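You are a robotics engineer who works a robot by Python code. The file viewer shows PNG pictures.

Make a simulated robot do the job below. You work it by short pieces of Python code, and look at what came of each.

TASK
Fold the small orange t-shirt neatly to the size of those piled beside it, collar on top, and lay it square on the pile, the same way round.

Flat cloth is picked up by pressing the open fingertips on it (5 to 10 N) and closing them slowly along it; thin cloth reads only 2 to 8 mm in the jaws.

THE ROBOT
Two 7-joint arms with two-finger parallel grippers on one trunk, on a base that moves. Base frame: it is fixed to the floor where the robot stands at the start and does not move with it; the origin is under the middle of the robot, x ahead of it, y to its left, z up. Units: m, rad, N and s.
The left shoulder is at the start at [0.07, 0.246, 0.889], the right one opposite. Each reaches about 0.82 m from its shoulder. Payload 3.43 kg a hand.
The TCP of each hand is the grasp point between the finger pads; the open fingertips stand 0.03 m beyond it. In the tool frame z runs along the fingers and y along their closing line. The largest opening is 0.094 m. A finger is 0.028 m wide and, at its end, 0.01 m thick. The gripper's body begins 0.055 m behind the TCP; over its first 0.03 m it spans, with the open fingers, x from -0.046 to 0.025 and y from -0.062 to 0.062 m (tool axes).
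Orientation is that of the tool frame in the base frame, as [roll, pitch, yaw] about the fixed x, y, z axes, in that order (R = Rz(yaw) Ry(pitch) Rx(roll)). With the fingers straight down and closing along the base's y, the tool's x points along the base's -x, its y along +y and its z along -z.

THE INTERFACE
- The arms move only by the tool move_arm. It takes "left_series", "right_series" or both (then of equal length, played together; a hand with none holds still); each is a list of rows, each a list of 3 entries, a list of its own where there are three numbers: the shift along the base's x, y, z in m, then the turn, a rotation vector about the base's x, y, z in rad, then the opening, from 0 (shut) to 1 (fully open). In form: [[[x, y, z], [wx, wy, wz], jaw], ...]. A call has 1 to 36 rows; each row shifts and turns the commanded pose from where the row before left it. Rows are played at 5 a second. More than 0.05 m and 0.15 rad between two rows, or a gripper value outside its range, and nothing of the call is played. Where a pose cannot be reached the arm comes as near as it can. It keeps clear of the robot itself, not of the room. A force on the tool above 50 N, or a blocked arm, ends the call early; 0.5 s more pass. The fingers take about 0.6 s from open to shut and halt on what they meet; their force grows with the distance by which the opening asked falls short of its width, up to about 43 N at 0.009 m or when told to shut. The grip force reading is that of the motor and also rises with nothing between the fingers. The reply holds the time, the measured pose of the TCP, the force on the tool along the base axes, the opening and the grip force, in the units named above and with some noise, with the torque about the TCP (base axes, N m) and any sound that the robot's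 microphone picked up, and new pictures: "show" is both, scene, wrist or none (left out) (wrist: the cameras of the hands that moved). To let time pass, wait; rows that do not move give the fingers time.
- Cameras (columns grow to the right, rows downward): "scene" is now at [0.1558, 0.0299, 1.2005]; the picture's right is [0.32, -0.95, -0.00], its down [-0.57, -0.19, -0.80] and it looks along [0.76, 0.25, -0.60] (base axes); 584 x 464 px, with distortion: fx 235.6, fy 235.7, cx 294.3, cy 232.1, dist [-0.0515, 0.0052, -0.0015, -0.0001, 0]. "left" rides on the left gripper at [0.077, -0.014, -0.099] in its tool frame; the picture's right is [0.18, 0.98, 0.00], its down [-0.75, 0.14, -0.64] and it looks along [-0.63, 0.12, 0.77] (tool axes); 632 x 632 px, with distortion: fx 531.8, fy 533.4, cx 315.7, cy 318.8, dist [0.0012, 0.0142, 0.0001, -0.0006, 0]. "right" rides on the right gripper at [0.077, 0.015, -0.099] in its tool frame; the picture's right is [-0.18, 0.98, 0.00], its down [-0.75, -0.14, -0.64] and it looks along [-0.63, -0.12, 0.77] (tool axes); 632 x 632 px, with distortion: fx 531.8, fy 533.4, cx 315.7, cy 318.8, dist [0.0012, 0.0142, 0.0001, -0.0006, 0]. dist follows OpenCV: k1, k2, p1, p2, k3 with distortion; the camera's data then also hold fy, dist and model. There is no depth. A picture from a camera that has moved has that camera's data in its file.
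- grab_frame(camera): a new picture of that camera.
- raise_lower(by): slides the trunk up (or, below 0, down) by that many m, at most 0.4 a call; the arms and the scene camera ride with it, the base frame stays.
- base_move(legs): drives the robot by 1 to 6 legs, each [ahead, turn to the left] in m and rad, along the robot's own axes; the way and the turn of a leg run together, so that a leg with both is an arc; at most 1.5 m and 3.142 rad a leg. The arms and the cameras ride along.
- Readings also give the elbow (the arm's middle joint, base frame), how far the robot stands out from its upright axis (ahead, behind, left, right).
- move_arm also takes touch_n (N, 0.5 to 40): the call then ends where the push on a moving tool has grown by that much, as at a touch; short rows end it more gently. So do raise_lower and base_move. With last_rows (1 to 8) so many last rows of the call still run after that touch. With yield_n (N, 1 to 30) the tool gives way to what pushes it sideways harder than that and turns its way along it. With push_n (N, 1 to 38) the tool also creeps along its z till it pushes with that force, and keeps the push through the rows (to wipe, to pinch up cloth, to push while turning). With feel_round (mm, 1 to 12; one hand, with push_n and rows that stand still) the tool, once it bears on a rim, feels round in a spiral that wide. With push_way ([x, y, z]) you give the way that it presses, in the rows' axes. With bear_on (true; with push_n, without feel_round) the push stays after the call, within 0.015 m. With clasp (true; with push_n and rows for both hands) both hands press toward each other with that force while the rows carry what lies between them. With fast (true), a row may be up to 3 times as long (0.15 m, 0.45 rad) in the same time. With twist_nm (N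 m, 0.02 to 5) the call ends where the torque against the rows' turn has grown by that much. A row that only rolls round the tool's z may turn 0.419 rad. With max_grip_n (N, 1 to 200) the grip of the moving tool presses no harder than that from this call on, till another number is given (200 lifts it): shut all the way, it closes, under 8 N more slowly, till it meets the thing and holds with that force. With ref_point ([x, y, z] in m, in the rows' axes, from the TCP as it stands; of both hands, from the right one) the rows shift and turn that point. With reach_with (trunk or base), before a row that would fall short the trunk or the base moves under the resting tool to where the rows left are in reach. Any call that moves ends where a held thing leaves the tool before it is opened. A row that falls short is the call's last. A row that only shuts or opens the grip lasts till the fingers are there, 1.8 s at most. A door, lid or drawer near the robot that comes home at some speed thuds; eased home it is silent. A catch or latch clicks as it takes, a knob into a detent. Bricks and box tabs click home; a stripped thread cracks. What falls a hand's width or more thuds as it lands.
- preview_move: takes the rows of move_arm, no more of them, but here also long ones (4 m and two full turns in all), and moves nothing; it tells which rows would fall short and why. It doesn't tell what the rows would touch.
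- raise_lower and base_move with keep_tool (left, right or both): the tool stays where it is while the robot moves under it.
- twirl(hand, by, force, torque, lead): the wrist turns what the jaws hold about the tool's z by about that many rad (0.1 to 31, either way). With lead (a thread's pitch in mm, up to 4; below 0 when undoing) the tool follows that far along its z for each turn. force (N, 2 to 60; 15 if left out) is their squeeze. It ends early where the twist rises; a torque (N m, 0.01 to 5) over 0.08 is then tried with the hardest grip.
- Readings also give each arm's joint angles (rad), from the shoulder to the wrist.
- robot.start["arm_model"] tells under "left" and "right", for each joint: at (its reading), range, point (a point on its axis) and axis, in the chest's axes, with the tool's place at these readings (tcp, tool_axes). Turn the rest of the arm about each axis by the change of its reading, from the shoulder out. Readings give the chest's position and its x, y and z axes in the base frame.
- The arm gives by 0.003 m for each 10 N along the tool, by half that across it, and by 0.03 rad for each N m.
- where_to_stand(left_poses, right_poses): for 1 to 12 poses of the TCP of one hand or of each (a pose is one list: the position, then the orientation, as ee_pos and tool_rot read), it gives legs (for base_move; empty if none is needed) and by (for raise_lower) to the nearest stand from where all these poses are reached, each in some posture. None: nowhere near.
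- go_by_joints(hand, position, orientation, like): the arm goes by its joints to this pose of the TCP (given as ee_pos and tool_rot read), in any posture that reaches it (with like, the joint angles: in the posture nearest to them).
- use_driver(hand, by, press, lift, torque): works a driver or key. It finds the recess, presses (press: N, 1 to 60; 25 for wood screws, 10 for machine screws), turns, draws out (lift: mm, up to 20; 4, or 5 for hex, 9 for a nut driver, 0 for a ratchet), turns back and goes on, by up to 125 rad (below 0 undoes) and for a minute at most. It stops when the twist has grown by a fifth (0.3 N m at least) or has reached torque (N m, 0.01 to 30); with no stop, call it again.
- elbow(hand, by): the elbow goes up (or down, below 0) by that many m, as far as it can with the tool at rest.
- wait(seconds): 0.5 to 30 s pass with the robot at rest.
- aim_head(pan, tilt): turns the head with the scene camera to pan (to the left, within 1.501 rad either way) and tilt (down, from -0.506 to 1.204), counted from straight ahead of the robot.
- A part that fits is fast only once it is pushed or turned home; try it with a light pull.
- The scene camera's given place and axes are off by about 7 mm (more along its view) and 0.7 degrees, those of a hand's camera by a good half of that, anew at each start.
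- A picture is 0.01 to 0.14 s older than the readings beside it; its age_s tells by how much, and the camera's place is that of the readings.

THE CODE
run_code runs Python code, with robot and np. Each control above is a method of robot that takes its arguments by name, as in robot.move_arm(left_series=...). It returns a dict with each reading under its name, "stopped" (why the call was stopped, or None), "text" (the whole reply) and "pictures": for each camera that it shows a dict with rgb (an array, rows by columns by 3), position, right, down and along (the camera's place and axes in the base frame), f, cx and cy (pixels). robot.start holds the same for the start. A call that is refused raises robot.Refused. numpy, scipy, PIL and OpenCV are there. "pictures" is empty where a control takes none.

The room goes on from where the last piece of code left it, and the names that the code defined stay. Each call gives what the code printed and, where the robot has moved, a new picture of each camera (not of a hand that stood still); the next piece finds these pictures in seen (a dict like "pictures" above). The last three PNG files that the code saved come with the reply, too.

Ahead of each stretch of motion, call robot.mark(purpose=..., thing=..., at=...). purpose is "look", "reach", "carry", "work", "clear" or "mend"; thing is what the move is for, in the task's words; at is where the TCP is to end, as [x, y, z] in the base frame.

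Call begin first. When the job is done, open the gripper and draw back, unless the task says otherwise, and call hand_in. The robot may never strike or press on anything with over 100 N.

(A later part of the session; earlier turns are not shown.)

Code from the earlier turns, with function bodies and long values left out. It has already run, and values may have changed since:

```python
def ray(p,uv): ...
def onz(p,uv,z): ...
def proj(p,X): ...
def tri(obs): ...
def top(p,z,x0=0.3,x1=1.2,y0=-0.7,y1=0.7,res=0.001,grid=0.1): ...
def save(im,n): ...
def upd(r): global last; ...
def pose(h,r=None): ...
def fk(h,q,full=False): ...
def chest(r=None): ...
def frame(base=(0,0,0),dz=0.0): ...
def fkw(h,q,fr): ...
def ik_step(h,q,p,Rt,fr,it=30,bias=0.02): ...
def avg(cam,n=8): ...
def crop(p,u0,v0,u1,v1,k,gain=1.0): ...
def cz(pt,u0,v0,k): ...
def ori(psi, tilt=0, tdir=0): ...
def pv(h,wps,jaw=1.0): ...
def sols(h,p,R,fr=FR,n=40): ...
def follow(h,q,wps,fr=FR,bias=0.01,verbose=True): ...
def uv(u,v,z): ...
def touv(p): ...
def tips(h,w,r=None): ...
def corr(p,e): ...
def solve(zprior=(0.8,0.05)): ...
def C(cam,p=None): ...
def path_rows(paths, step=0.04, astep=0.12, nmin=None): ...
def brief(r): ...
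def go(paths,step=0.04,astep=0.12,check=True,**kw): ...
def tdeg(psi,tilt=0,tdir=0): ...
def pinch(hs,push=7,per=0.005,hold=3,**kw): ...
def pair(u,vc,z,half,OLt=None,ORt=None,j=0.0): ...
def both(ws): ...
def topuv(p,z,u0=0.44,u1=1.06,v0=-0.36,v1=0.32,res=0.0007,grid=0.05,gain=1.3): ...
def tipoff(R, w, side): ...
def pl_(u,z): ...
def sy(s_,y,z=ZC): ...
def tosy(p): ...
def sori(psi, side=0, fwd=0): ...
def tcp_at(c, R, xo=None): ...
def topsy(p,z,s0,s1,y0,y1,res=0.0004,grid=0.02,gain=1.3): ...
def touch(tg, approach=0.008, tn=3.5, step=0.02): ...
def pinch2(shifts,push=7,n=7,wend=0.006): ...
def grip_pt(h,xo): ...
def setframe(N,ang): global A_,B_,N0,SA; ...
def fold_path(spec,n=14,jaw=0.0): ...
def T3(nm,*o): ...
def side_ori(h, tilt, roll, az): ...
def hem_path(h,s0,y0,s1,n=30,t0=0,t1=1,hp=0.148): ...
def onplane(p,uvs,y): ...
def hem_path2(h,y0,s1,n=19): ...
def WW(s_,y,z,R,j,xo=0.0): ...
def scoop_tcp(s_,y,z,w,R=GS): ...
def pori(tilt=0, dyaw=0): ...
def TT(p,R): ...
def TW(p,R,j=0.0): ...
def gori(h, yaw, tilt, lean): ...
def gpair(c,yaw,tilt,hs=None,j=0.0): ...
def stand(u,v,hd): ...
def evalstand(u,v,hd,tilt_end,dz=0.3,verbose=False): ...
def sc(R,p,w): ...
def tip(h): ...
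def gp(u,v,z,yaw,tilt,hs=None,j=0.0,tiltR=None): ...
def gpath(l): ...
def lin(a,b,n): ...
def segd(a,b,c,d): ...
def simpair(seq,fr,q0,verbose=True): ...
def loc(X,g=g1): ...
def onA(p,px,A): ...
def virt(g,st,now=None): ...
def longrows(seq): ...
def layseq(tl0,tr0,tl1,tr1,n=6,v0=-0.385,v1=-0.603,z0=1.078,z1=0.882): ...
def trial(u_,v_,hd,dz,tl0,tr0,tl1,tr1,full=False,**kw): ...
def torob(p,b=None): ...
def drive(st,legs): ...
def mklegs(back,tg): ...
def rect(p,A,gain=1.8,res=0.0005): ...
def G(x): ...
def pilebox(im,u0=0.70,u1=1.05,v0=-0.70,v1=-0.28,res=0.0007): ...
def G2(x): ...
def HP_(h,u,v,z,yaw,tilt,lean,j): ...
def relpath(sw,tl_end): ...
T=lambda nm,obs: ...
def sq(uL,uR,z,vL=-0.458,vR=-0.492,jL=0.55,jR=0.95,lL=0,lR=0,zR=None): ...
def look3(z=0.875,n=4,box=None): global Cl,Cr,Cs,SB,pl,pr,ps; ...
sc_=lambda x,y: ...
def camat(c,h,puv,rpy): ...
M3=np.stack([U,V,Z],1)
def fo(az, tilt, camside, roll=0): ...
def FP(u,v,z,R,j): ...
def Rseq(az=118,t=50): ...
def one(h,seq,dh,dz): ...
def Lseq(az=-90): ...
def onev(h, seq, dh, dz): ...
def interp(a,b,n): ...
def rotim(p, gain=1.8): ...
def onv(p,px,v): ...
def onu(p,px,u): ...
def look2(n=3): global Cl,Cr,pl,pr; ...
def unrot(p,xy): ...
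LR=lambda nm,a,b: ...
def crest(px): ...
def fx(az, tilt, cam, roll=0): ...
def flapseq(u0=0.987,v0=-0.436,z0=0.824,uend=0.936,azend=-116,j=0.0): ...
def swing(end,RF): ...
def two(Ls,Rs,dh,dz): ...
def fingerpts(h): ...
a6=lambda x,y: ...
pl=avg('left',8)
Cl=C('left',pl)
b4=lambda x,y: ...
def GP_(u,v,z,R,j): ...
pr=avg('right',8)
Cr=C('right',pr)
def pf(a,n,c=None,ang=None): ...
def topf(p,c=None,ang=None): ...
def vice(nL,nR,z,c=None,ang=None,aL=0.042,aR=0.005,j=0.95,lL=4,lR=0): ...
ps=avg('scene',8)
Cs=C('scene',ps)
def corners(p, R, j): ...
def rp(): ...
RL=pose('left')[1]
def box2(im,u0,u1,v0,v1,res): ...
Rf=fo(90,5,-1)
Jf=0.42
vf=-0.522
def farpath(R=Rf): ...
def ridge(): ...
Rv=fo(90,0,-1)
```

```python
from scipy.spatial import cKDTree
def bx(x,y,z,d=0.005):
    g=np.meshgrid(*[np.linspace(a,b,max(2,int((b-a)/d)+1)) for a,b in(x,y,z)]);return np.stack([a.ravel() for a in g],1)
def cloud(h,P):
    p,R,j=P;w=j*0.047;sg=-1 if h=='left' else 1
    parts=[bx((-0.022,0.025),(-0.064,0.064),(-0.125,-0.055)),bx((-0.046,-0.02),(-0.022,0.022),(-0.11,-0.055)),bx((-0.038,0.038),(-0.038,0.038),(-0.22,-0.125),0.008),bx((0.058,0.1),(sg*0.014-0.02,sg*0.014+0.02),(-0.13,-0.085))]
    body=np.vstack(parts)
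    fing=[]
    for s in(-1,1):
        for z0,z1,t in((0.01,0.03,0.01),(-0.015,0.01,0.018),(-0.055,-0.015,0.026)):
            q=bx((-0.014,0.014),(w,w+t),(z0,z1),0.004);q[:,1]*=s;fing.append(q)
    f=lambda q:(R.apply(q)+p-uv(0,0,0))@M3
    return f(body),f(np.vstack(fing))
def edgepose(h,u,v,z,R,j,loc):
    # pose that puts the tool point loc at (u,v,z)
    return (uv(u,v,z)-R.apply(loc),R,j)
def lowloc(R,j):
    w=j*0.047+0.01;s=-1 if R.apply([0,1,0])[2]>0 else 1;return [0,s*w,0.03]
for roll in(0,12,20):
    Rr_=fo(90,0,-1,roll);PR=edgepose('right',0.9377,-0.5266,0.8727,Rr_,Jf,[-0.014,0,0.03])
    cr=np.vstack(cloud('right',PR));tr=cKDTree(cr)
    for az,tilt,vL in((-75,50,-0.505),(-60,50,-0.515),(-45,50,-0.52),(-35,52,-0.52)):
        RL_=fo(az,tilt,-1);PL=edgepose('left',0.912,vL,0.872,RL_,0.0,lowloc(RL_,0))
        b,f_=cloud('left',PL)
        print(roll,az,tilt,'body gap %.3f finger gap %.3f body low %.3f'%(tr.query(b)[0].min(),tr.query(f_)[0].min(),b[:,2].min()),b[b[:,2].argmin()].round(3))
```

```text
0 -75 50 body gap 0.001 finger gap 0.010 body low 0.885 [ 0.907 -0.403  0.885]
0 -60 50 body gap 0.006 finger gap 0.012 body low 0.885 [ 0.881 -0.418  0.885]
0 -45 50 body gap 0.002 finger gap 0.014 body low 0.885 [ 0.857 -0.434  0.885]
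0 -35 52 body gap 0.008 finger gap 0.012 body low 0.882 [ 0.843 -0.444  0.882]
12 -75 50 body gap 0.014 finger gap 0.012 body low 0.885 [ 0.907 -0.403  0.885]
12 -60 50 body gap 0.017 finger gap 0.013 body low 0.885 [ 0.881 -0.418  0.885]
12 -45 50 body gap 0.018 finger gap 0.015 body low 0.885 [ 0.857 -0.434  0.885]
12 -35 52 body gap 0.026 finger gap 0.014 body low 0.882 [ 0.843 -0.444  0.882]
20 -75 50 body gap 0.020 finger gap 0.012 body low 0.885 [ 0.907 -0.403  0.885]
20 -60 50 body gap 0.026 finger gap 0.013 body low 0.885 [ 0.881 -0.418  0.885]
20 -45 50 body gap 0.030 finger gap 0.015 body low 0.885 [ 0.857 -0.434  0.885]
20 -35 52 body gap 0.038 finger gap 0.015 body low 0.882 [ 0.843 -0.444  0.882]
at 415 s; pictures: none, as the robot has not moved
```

```python
RL_=fo(-60,47,-1)
def PRr(roll,z=0.8727): return edgepose('right',0.9377,-0.5266,z,fo(90,0,-1,roll),Jf,[-0.014,0,0.03])
def PLp(u,v,z,R=RL_,j=0.0): return edgepose('left',u,v,z,R,j,lowloc(R,j))
Lp=[PLp(0.83,-0.34,0.935,fo(-82,56,-1),0.15),PLp(0.87,-0.42,0.93,fo(-70,51,-1),0.0),PLp(0.902,-0.49,0.92),PLp(0.914,-0.512,0.905)]
Rq=[PRr(7),PRr(14),PRr(20),PRr(20)]
rows=path_rows({'left':Lp+[PLp(0.912,-0.515,0.868)],'right':Rq+[PRr(20)]},0.04,0.12);print(robot.preview_move(**rows)['text'][:300])
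robot.mark(purpose='work',thing='ruck in the orange t-shirt',at=list(PLp(0.912,-0.515,0.87)[0]))
r=go({'left':Lp,'right':Rq},0.04,0.12)
r=go({'left':[PLp(0.912,-0.515,0.864)]},0.007,0.1,touch_n=5)
look3(0.875);look2()
```

```text
every row is in reach
t 417.4 stopped None | 
  left uv [ 0.9052 -0.4989  0.9333] rot [-2.318, -0.002, -2.499] F [1.6, -0.2, 0.6] w 0.0 f 15.6 q [ 2.14 -0.11  0.55  1.72 -0.68  0.25  1.41]
  right uv [ 0.9619 -0.5267  0.8982] rot [-3.141, 0.344, 0.117] F [1.9, 0.8, 8.7] w 0.0392 f 0.0 q [ 1.42  0.21  1.46  0.81 -0.71 -2.04 -1.89]
t 419.8 stopped stopped in row 6 (left hand): the force on the tool changed by as much as was asked; the commanded pose now lies on the row's line, as far along as the tool got | 
  left uv [ 0.9054 -0.5013  0.8982] rot [-2.321, 0.005, -2.499] F [0.8, -0.2, 4.2] w 0.0 f 15.7 q [ 2.06 -0.16  0.51  1.66 -0.67  0.3   1.37]
  right uv [ 0.9621 -0.5266  0.8993] rot [-3.141, 0.342, 0.117] F [0.2, 0.0, 3.9] w 0.0392 f 0.0 q [ 1.43  0.21  1.46  0.81 -0.71 -2.04 -1.89]
at 420 s; pictures: scene, right, left, s.png, top.png, lr.png
```

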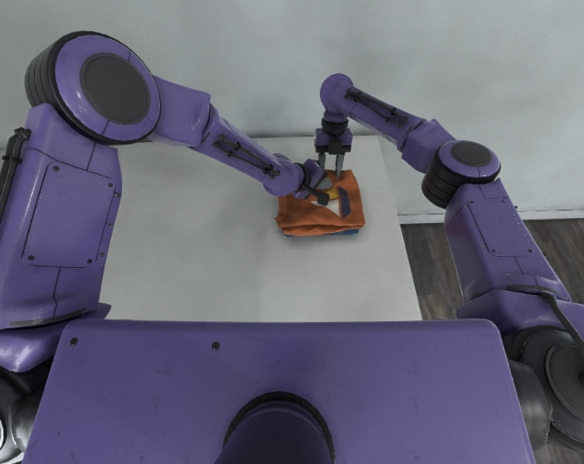

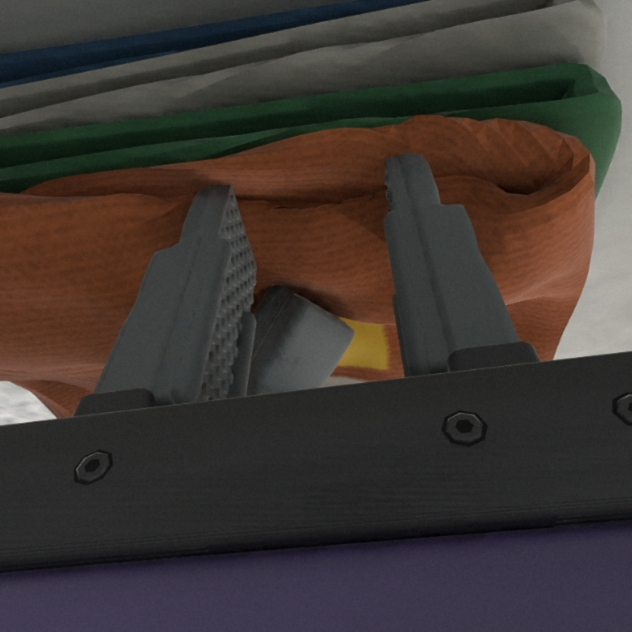

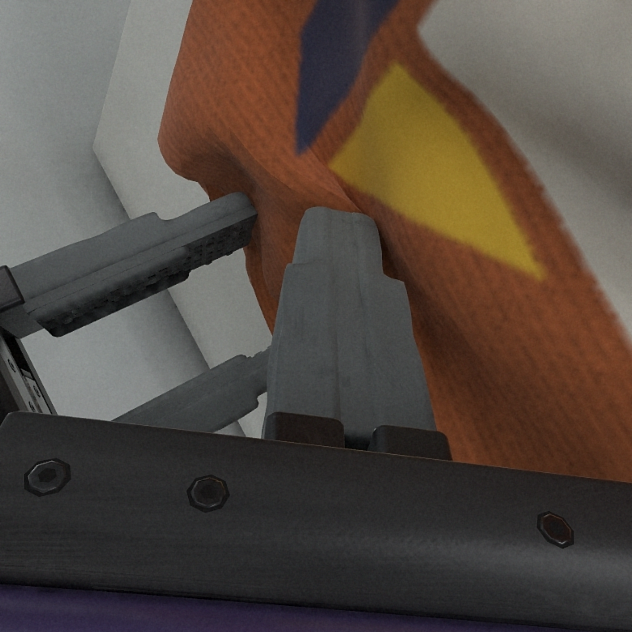

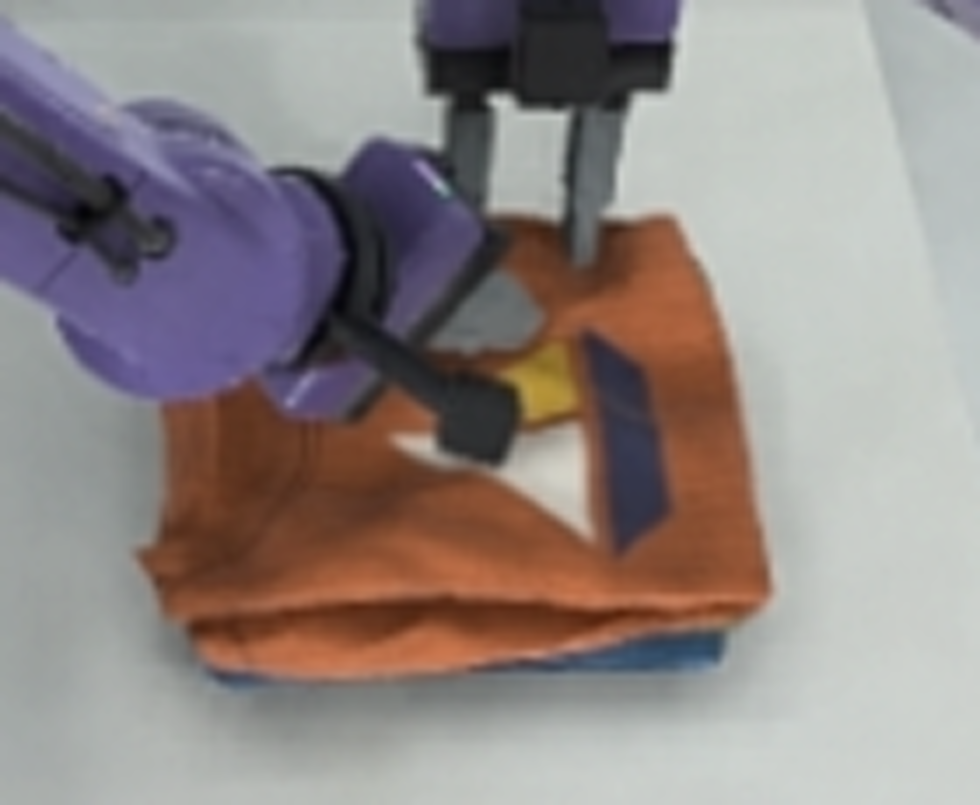

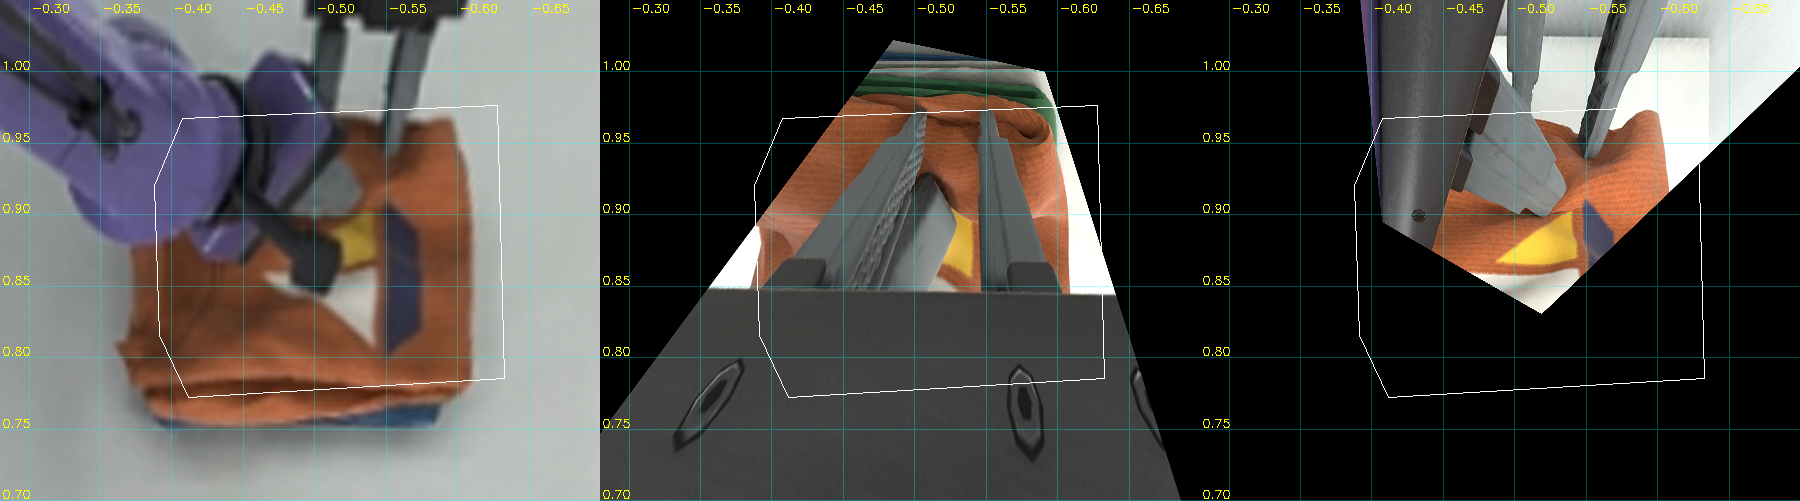

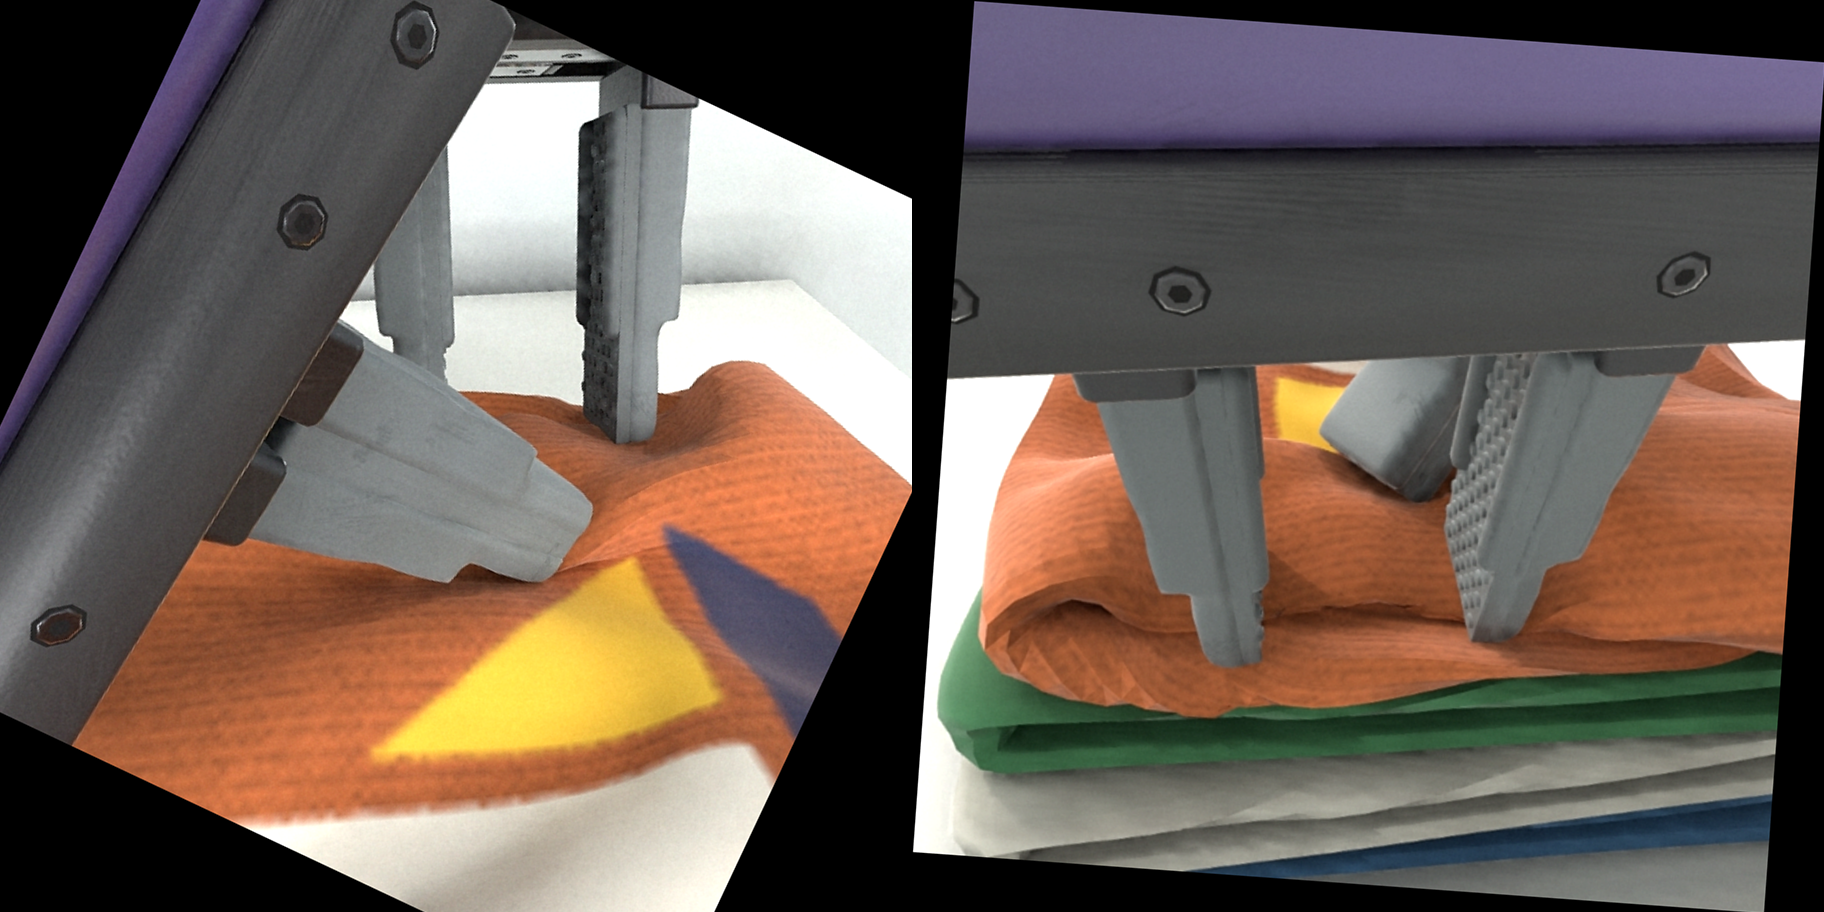

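```python
LW=FP(0.80,-0.295,0.945,RL,0.0)
Lp=[PLp(0.912,-0.514,0.880),PLp(0.91,-0.51,0.895),PLp(0.90,-0.49,0.92),PLp(0.87,-0.42,0.932,fo(-70,51,-1)),PLp(0.83,-0.34,0.937,fo(-82,56,-1)),LW]
Rq=[PRr(20),PRr(20),PRr(19,0.882),PRr(17,0.897),edgepose('right',0.95,-0.54,0.92,fo(90,5,-1,12),Jf,[-0.014,0,0.03]),FP(0.985,-0.575,0.94,fo(90,14,-1,6),Jf)]
robot.mark(purpose='clear',thing='orange t-shirt',at=list(LW[0]))
r=go({'left':Lp,'right':Rq},0.04,0.12)
look3(0.875);look2();print(ridge())
```

```text
t 422.5 stopped None | 
  left uv [ 0.8005 -0.2689  0.9594] rot [-2.094, 0.0, -3.028] F [1.9, 0.3, 0.2] w 0.0 f 15.2 q [ 1.46  1.3   1.28  2.11 -0.49 -0.75  0.34]
  right uv [ 0.9879 -0.5825  0.9677] rot [-2.901, 0.105, 0.117] F [0.5, 0.8, 0.0] w 0.0394 f 0.1 q [ 1.48  0.56  1.62  1.14 -0.82 -1.81 -2.03]
[array([ 0.93 , -0.607,  0.877]), array([ 0.944, -0.599,  0.885]), array([ 0.958, -0.59 ,  0.887]), array([ 0.96 , -0.568,  0.884]), array([ 0.962, -0.547,  0.883]), array([ 0.97 , -0.536,  0.877]), array([ 0.974, -0.52 ,  0.877]), array([ 0.964, -0.488,  0.886])]
at 423 s; pictures: scene, right, left, s.png, top.png, lr.png
```

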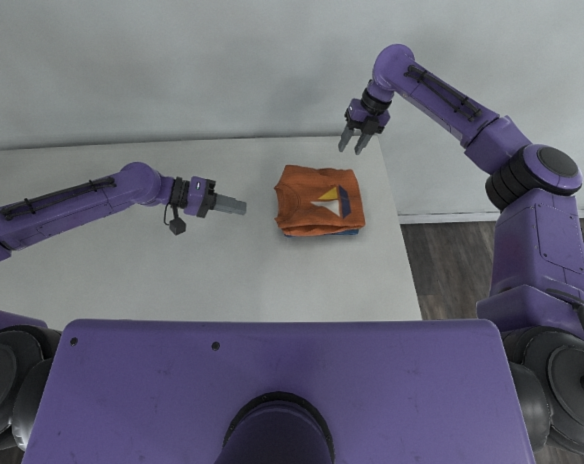

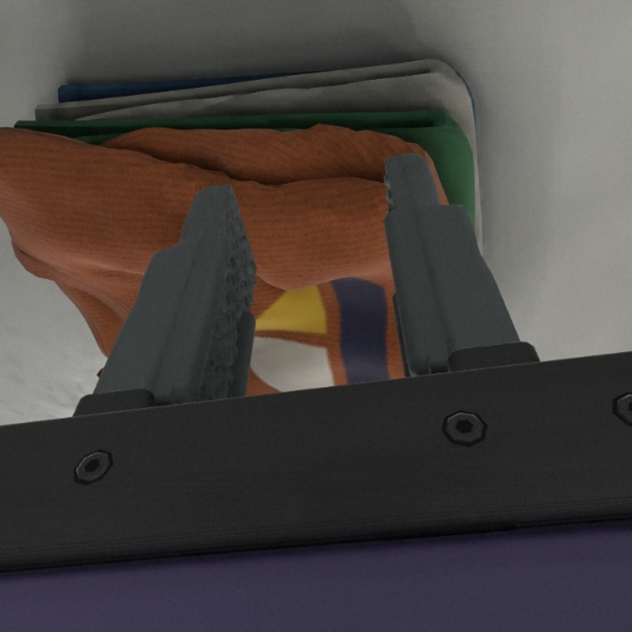

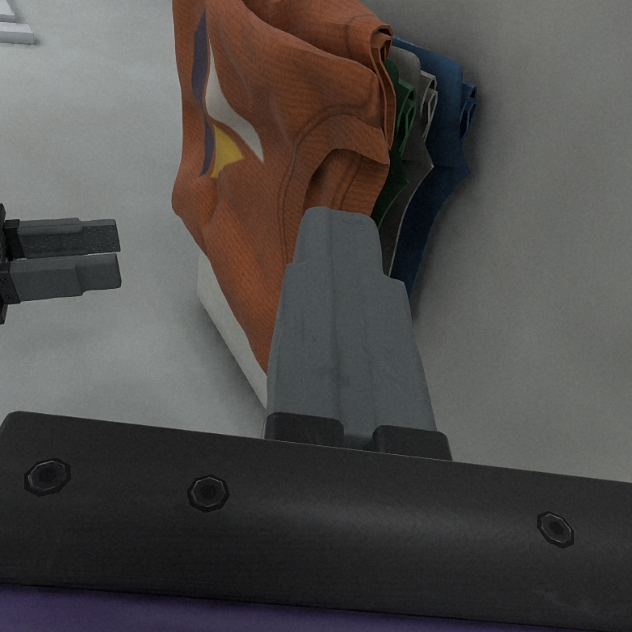

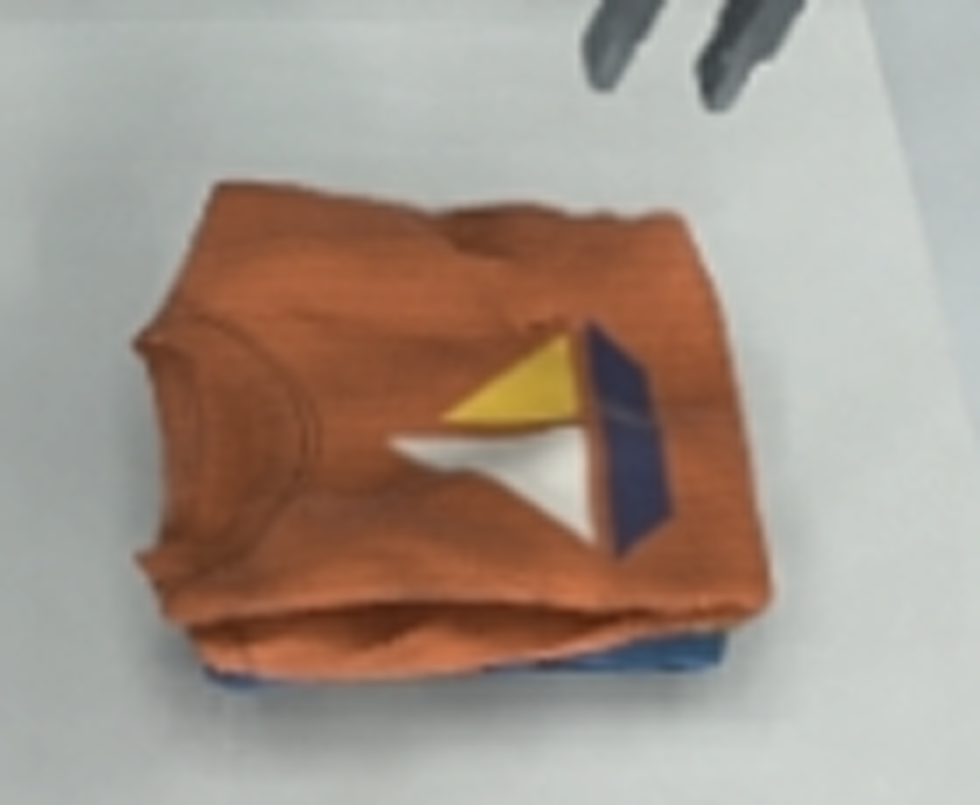

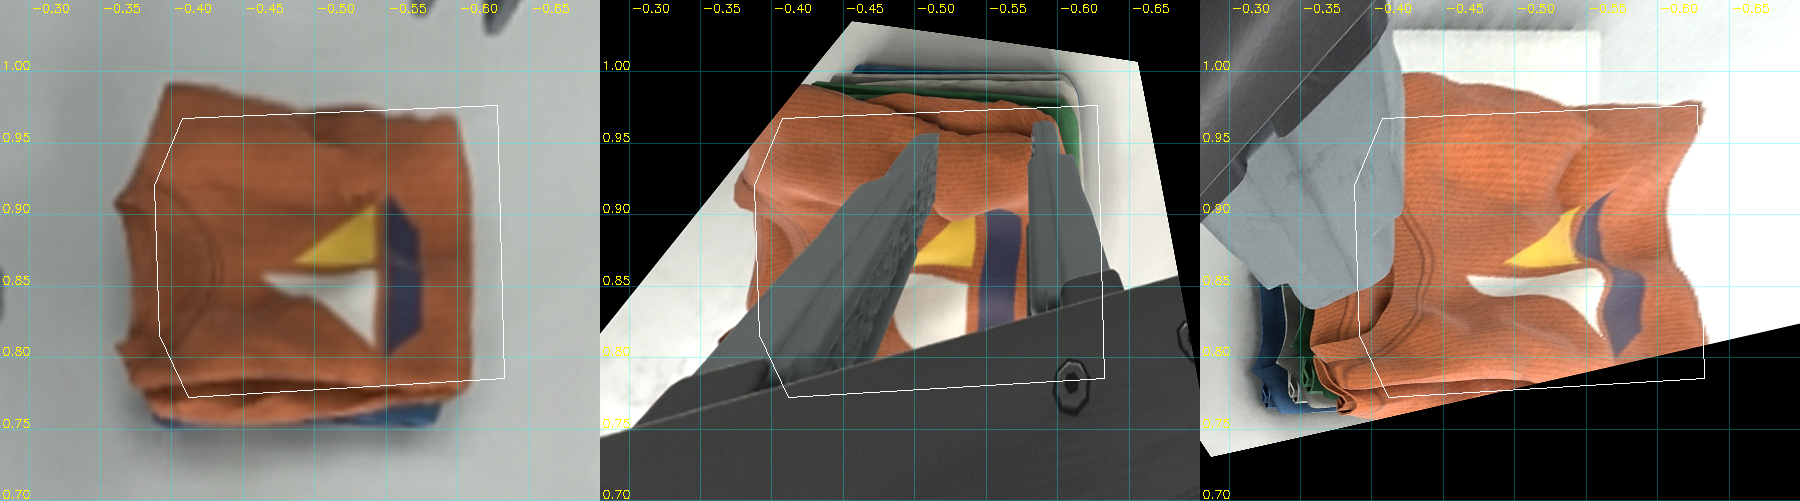

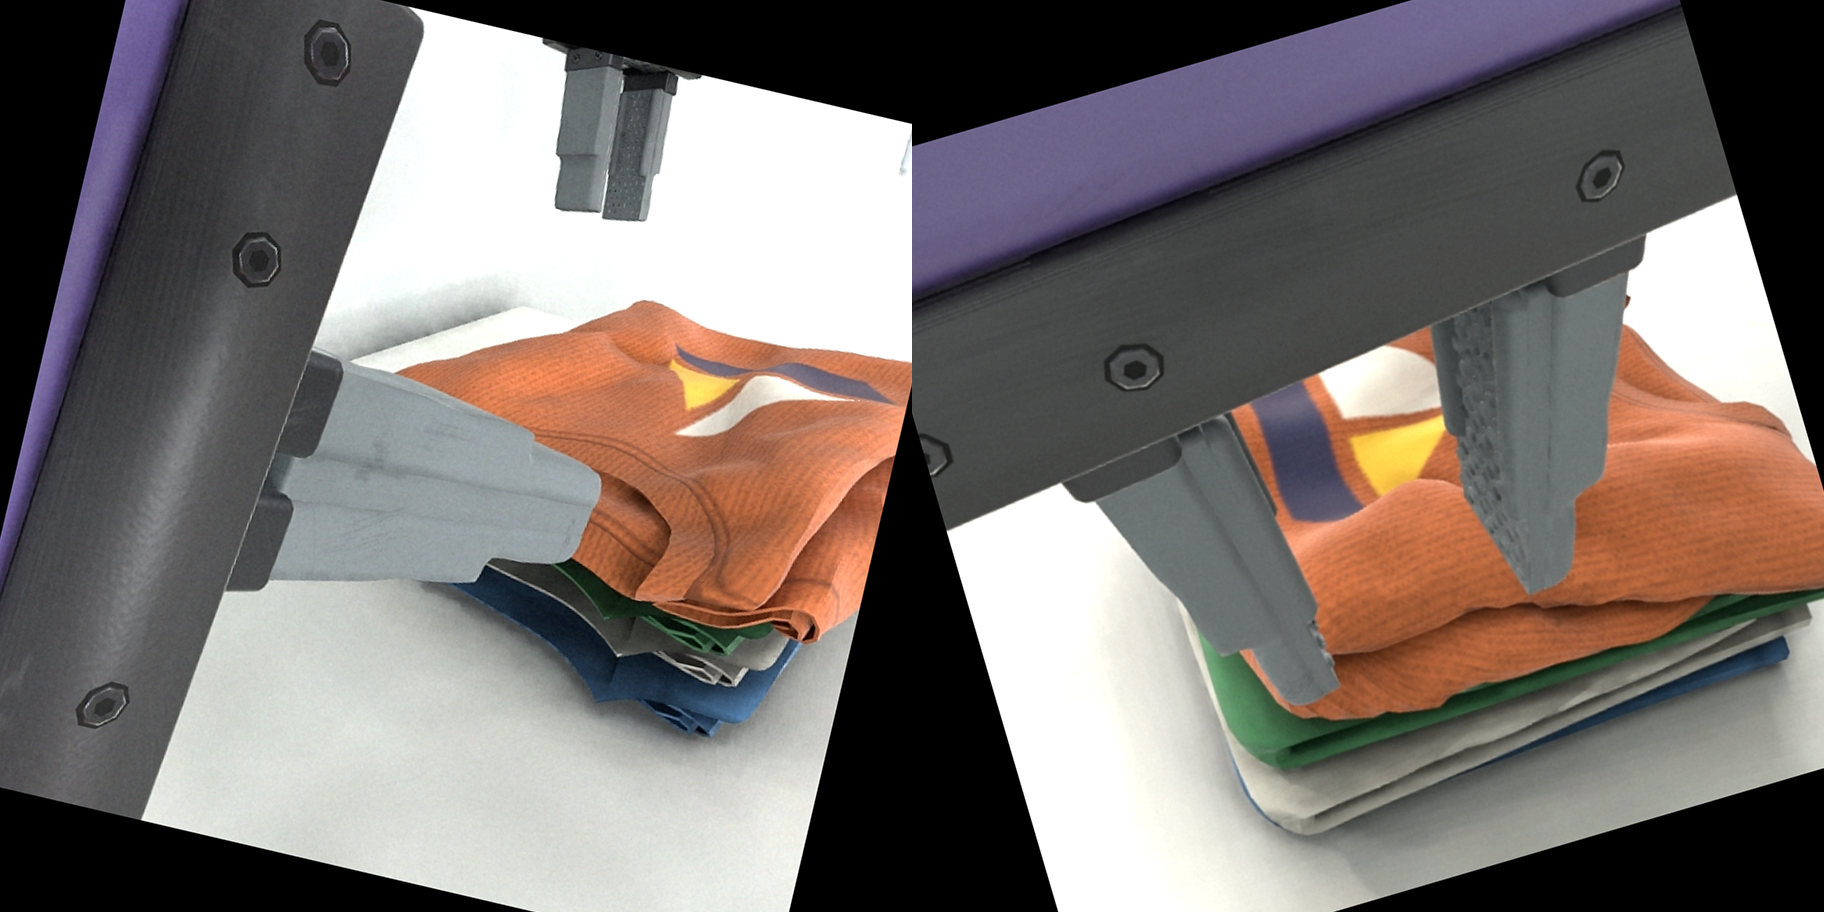

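```python
T('far fold corner',[(Cl,(173,207)),(Cs,sc_(680,218))])
Cr_far,pr_far=Cr,pr
RE=FP(0.84,-0.70,0.975,fo(88,36,-1),1.0)
robot.mark(purpose='clear',thing='orange t-shirt',at=list(RE[0]))
r=go({'right':[FP(0.94,-0.64,0.965,fo(89,24,-1,2),0.7),RE]},0.04,0.12)
look3(0.877);look2()
save(crop(pr,0,0,632,400,3,1.6),'r.png')
```

```text
far fold corner (array([ 0.958, -0.596,  0.885]), [array([ 0.5, -0.9]), array([-0.1, -0.3])])
t 424.8 stopped None | 
  left uv [ 0.8005 -0.2688  0.959 ] rot [-2.094, -0.002, -3.028] F [1.8, 0.8, 0.3] w 0.0 f 15.3 q [ 1.46  1.3   1.28  2.11 -0.49 -0.75  0.35]
  right uv [ 0.8398 -0.7174  0.9984] rot [-2.51, 0.0, 0.086] F [1.1, 0.7, -0.4] w 0.094 f 0.0 q [ 1.31  1.41  1.75  1.82 -0.58 -1.53 -2.4 ]
at 425 s; pictures: scene, right, top.png, lr.png, r.png
```

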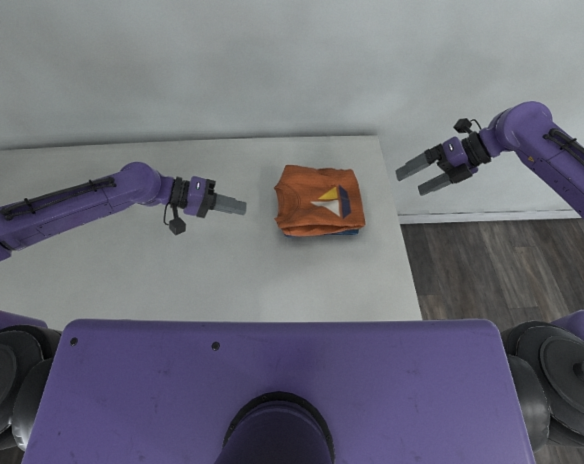

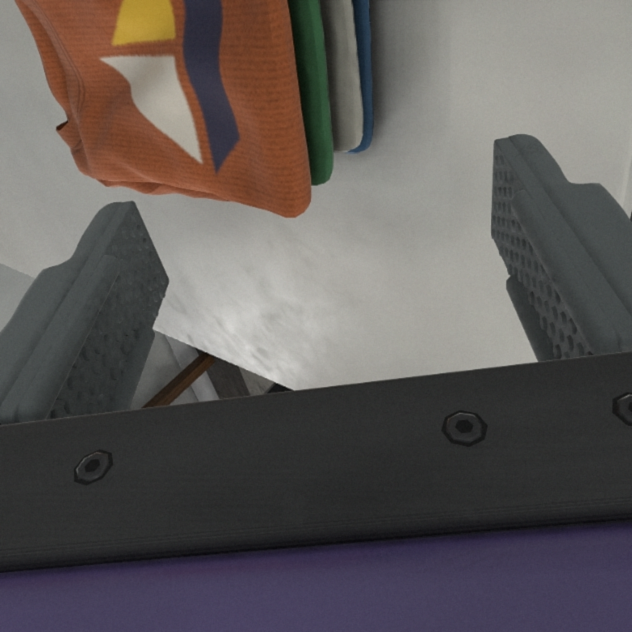

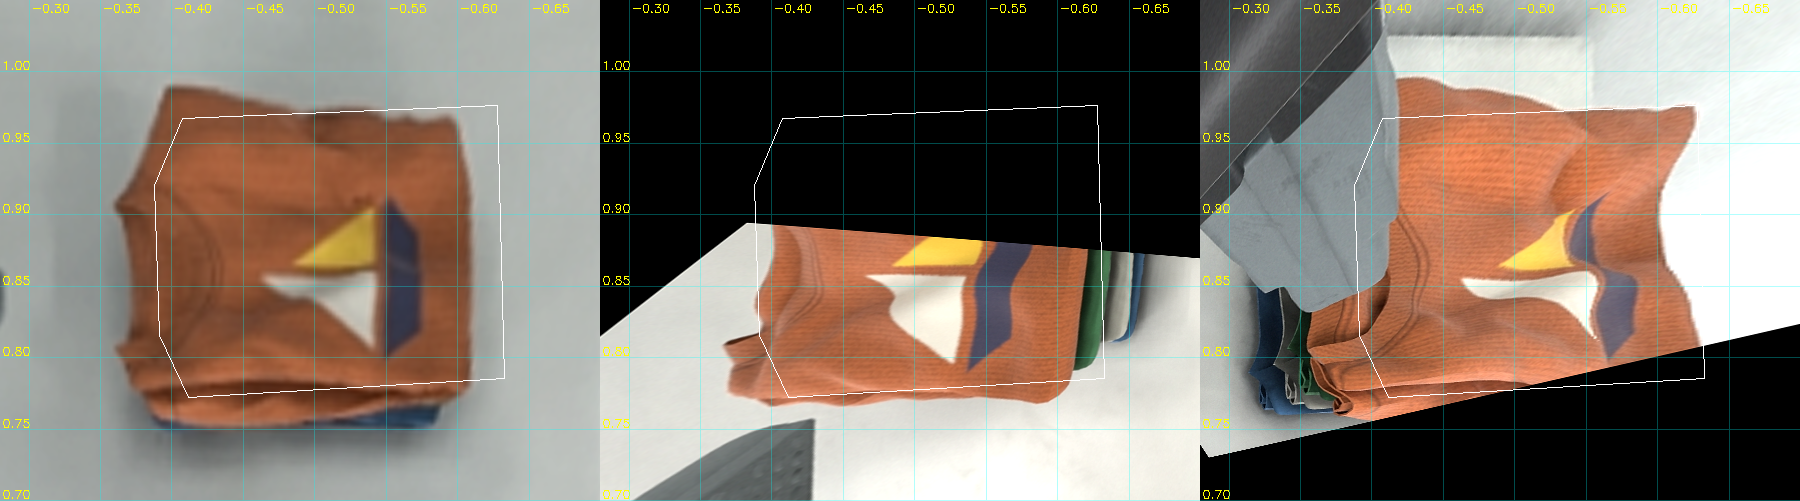

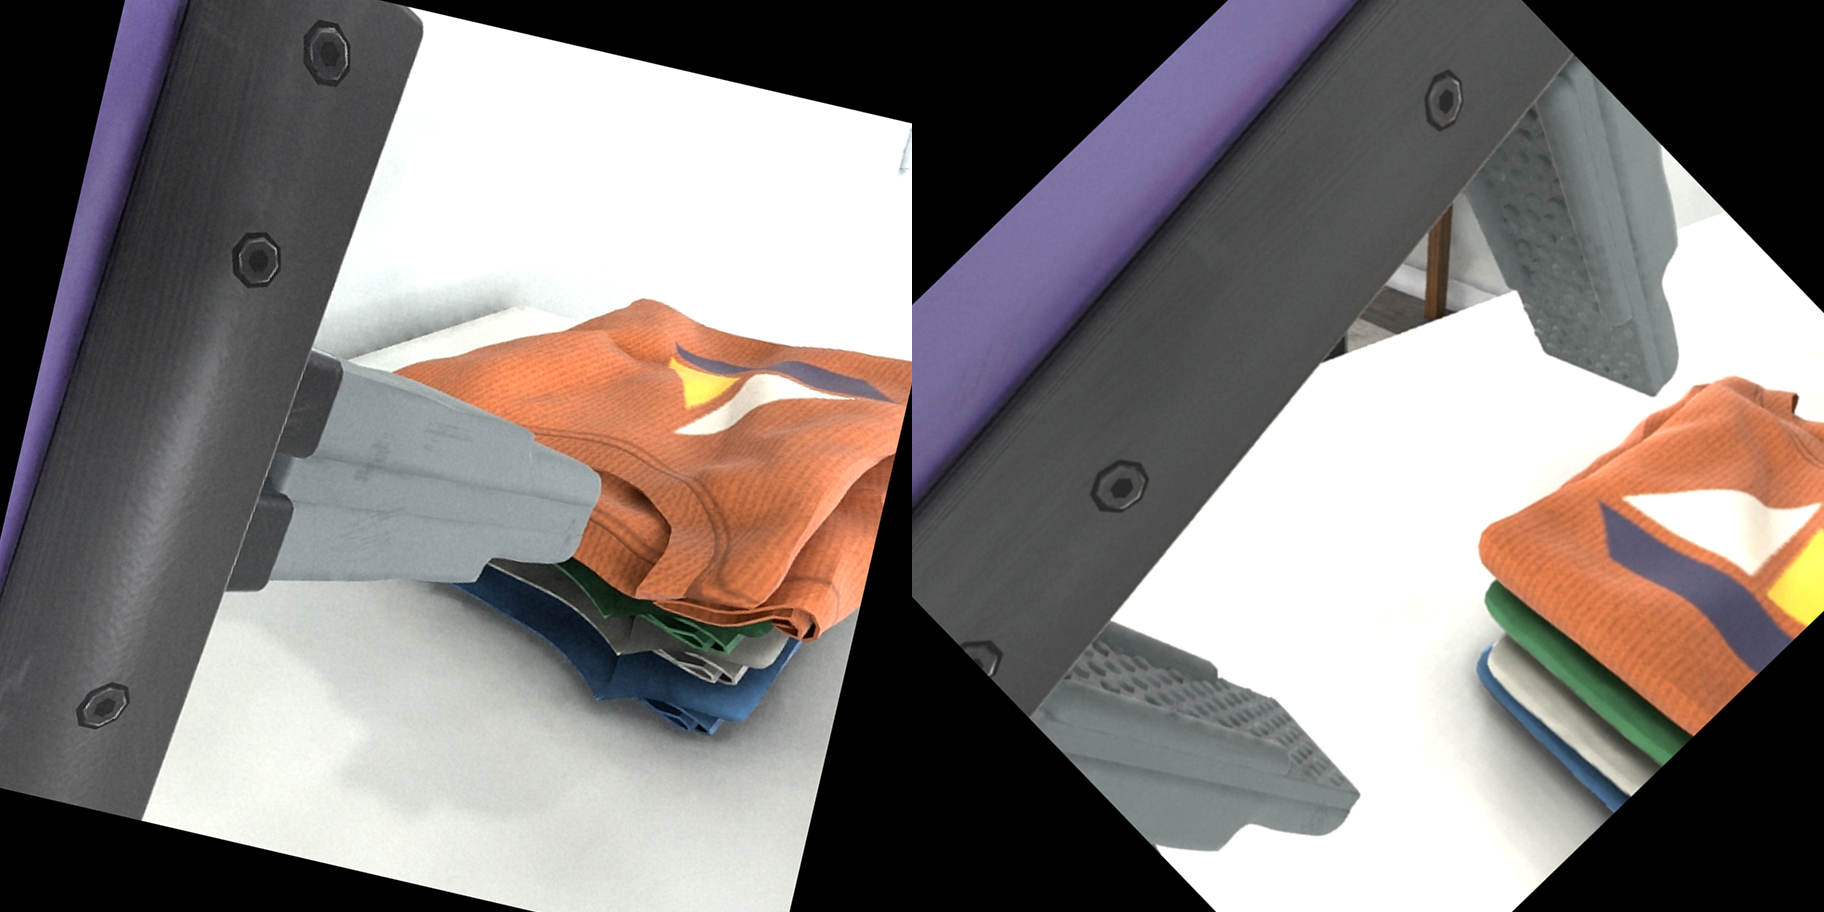

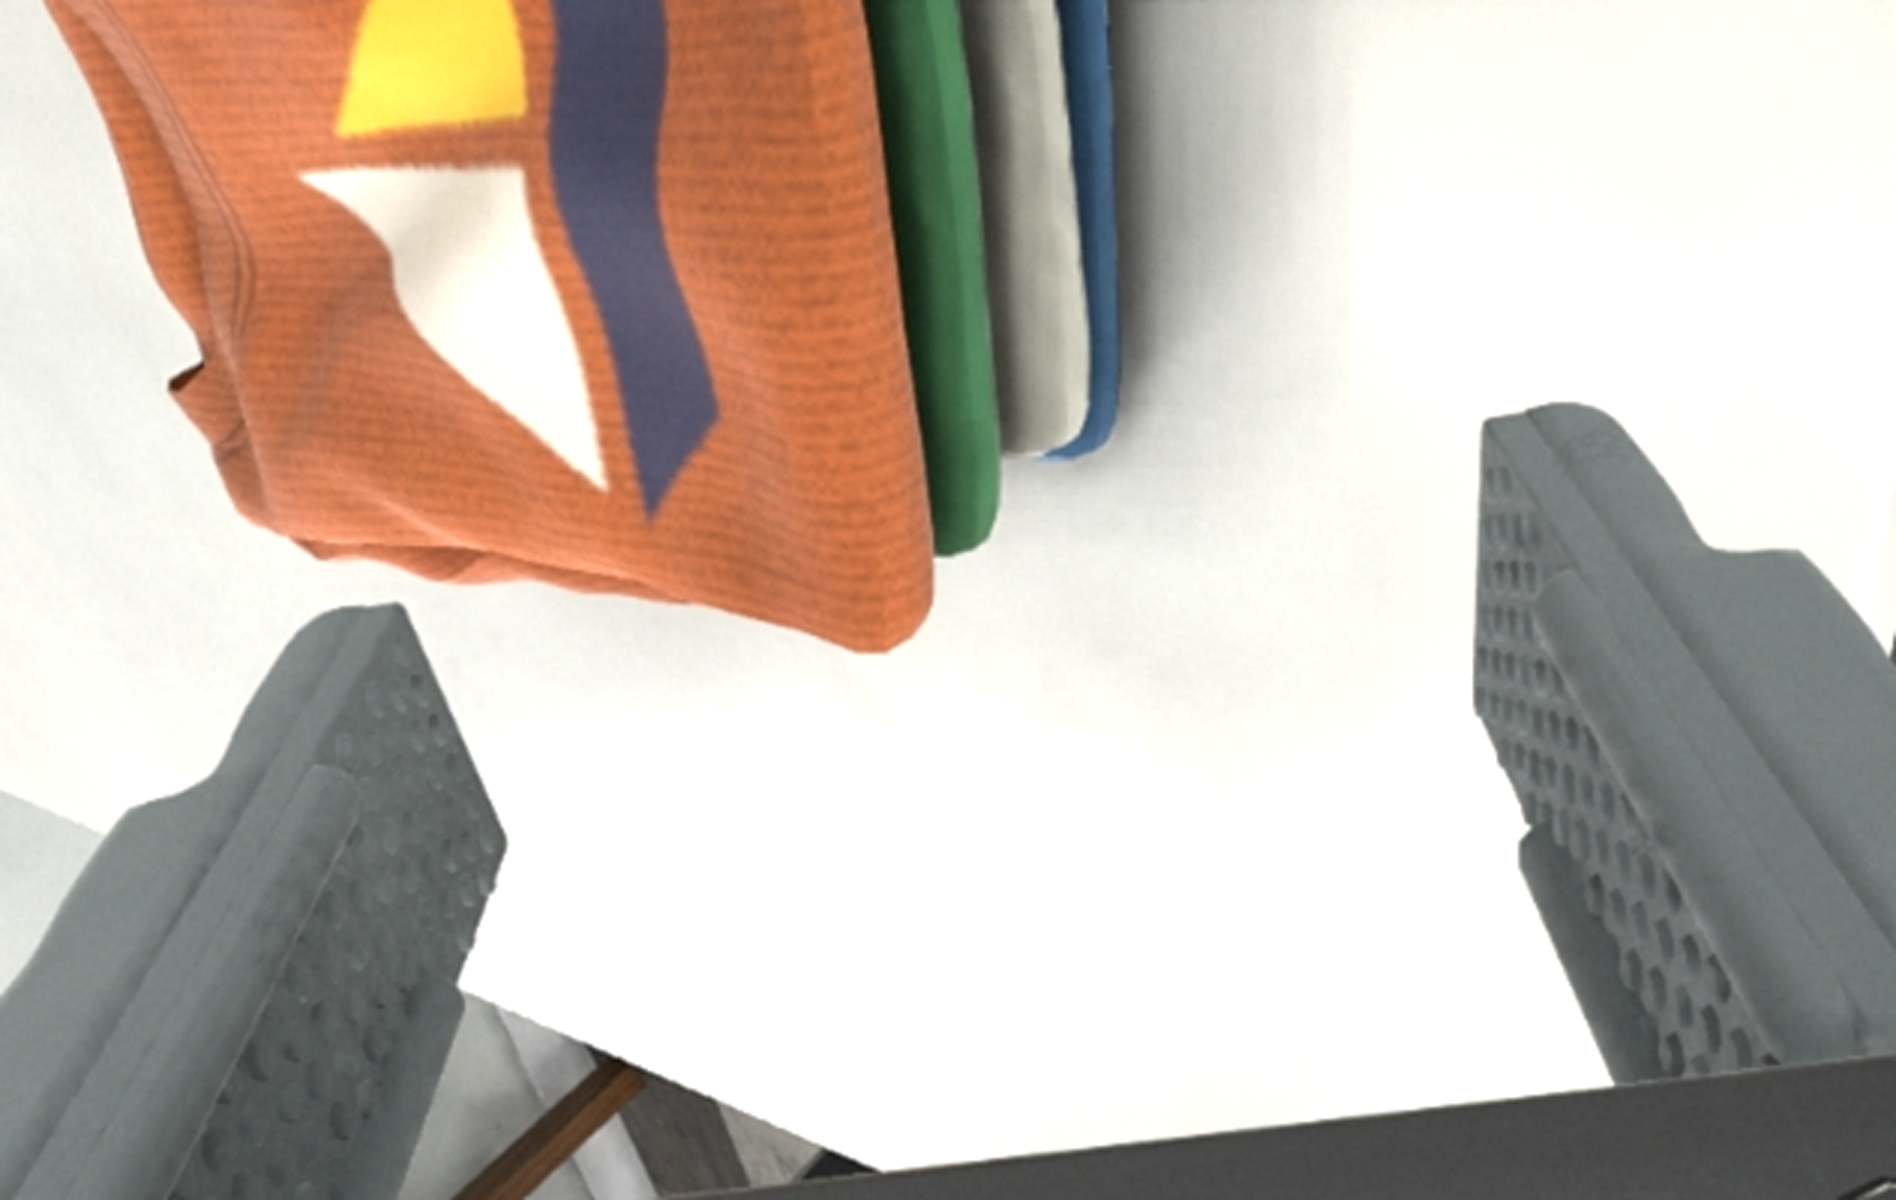

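```python
RS=fo(-90,54,-1)
robot.mark(purpose='work',thing='top layer of the orange t-shirt',at=list(PLp(0.793,-0.422,0.867,RS)[0]))
r=go({'left':[PLp(0.803,-0.36,0.925,fo(-90,57,-1)),PLp(0.806,-0.41,0.908,RS),PLp(0.806,-0.421,0.892,RS)]},0.035,0.12)
r=go({'left':[PLp(0.806,-0.422,0.861,RS)]},0.006,0.1,touch_n=4)
p,R=pose('left');cpt=touv(p+R.apply(lowloc(R,0)));print(cpt)
look3(0.877);look2()
```

```text
t 426.5 stopped None | 
  left uv [ 0.8056 -0.4026  0.918 ] rot [-2.201, -0.003, -3.025] F [1.4, 0.6, 0.7] w 0.0 f 15.2 q [ 1.56  0.79  1.11  2.01 -0.92 -0.37  0.75]
  right uv [ 0.8395 -0.717   0.9988] rot [-2.51, 0.0, 0.086] F [0.3, 1.5, -1.1] w 0.094 f 0.0 q [ 1.31  1.41  1.75  1.82 -0.58 -1.54 -2.4 ]
t 428.4 stopped stopped in row 6 (left hand): the force on the tool changed by as much as was asked; the commanded pose now lies on the row's line, as far along as the tool got | 
  left uv [ 0.8057 -0.4047  0.8955] rot [-2.196, 0.0, -3.026] F [1.6, 0.7, 3.5] w 0.0 f 15.4 q [ 1.49  0.77  1.12  1.96 -0.92 -0.34  0.68]
  right uv [ 0.8393 -0.7172  0.9986] rot [-2.51, 0.0, 0.086] F [0.8, 0.7, -1.2] w 0.094 f 0.1 q [ 1.31  1.41  1.75  1.82 -0.57 -1.54 -2.4 ]
[ 0.8057 -0.4231  0.8698]
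at 428 s; pictures: scene, left, s.png, top.png, lr.png
```

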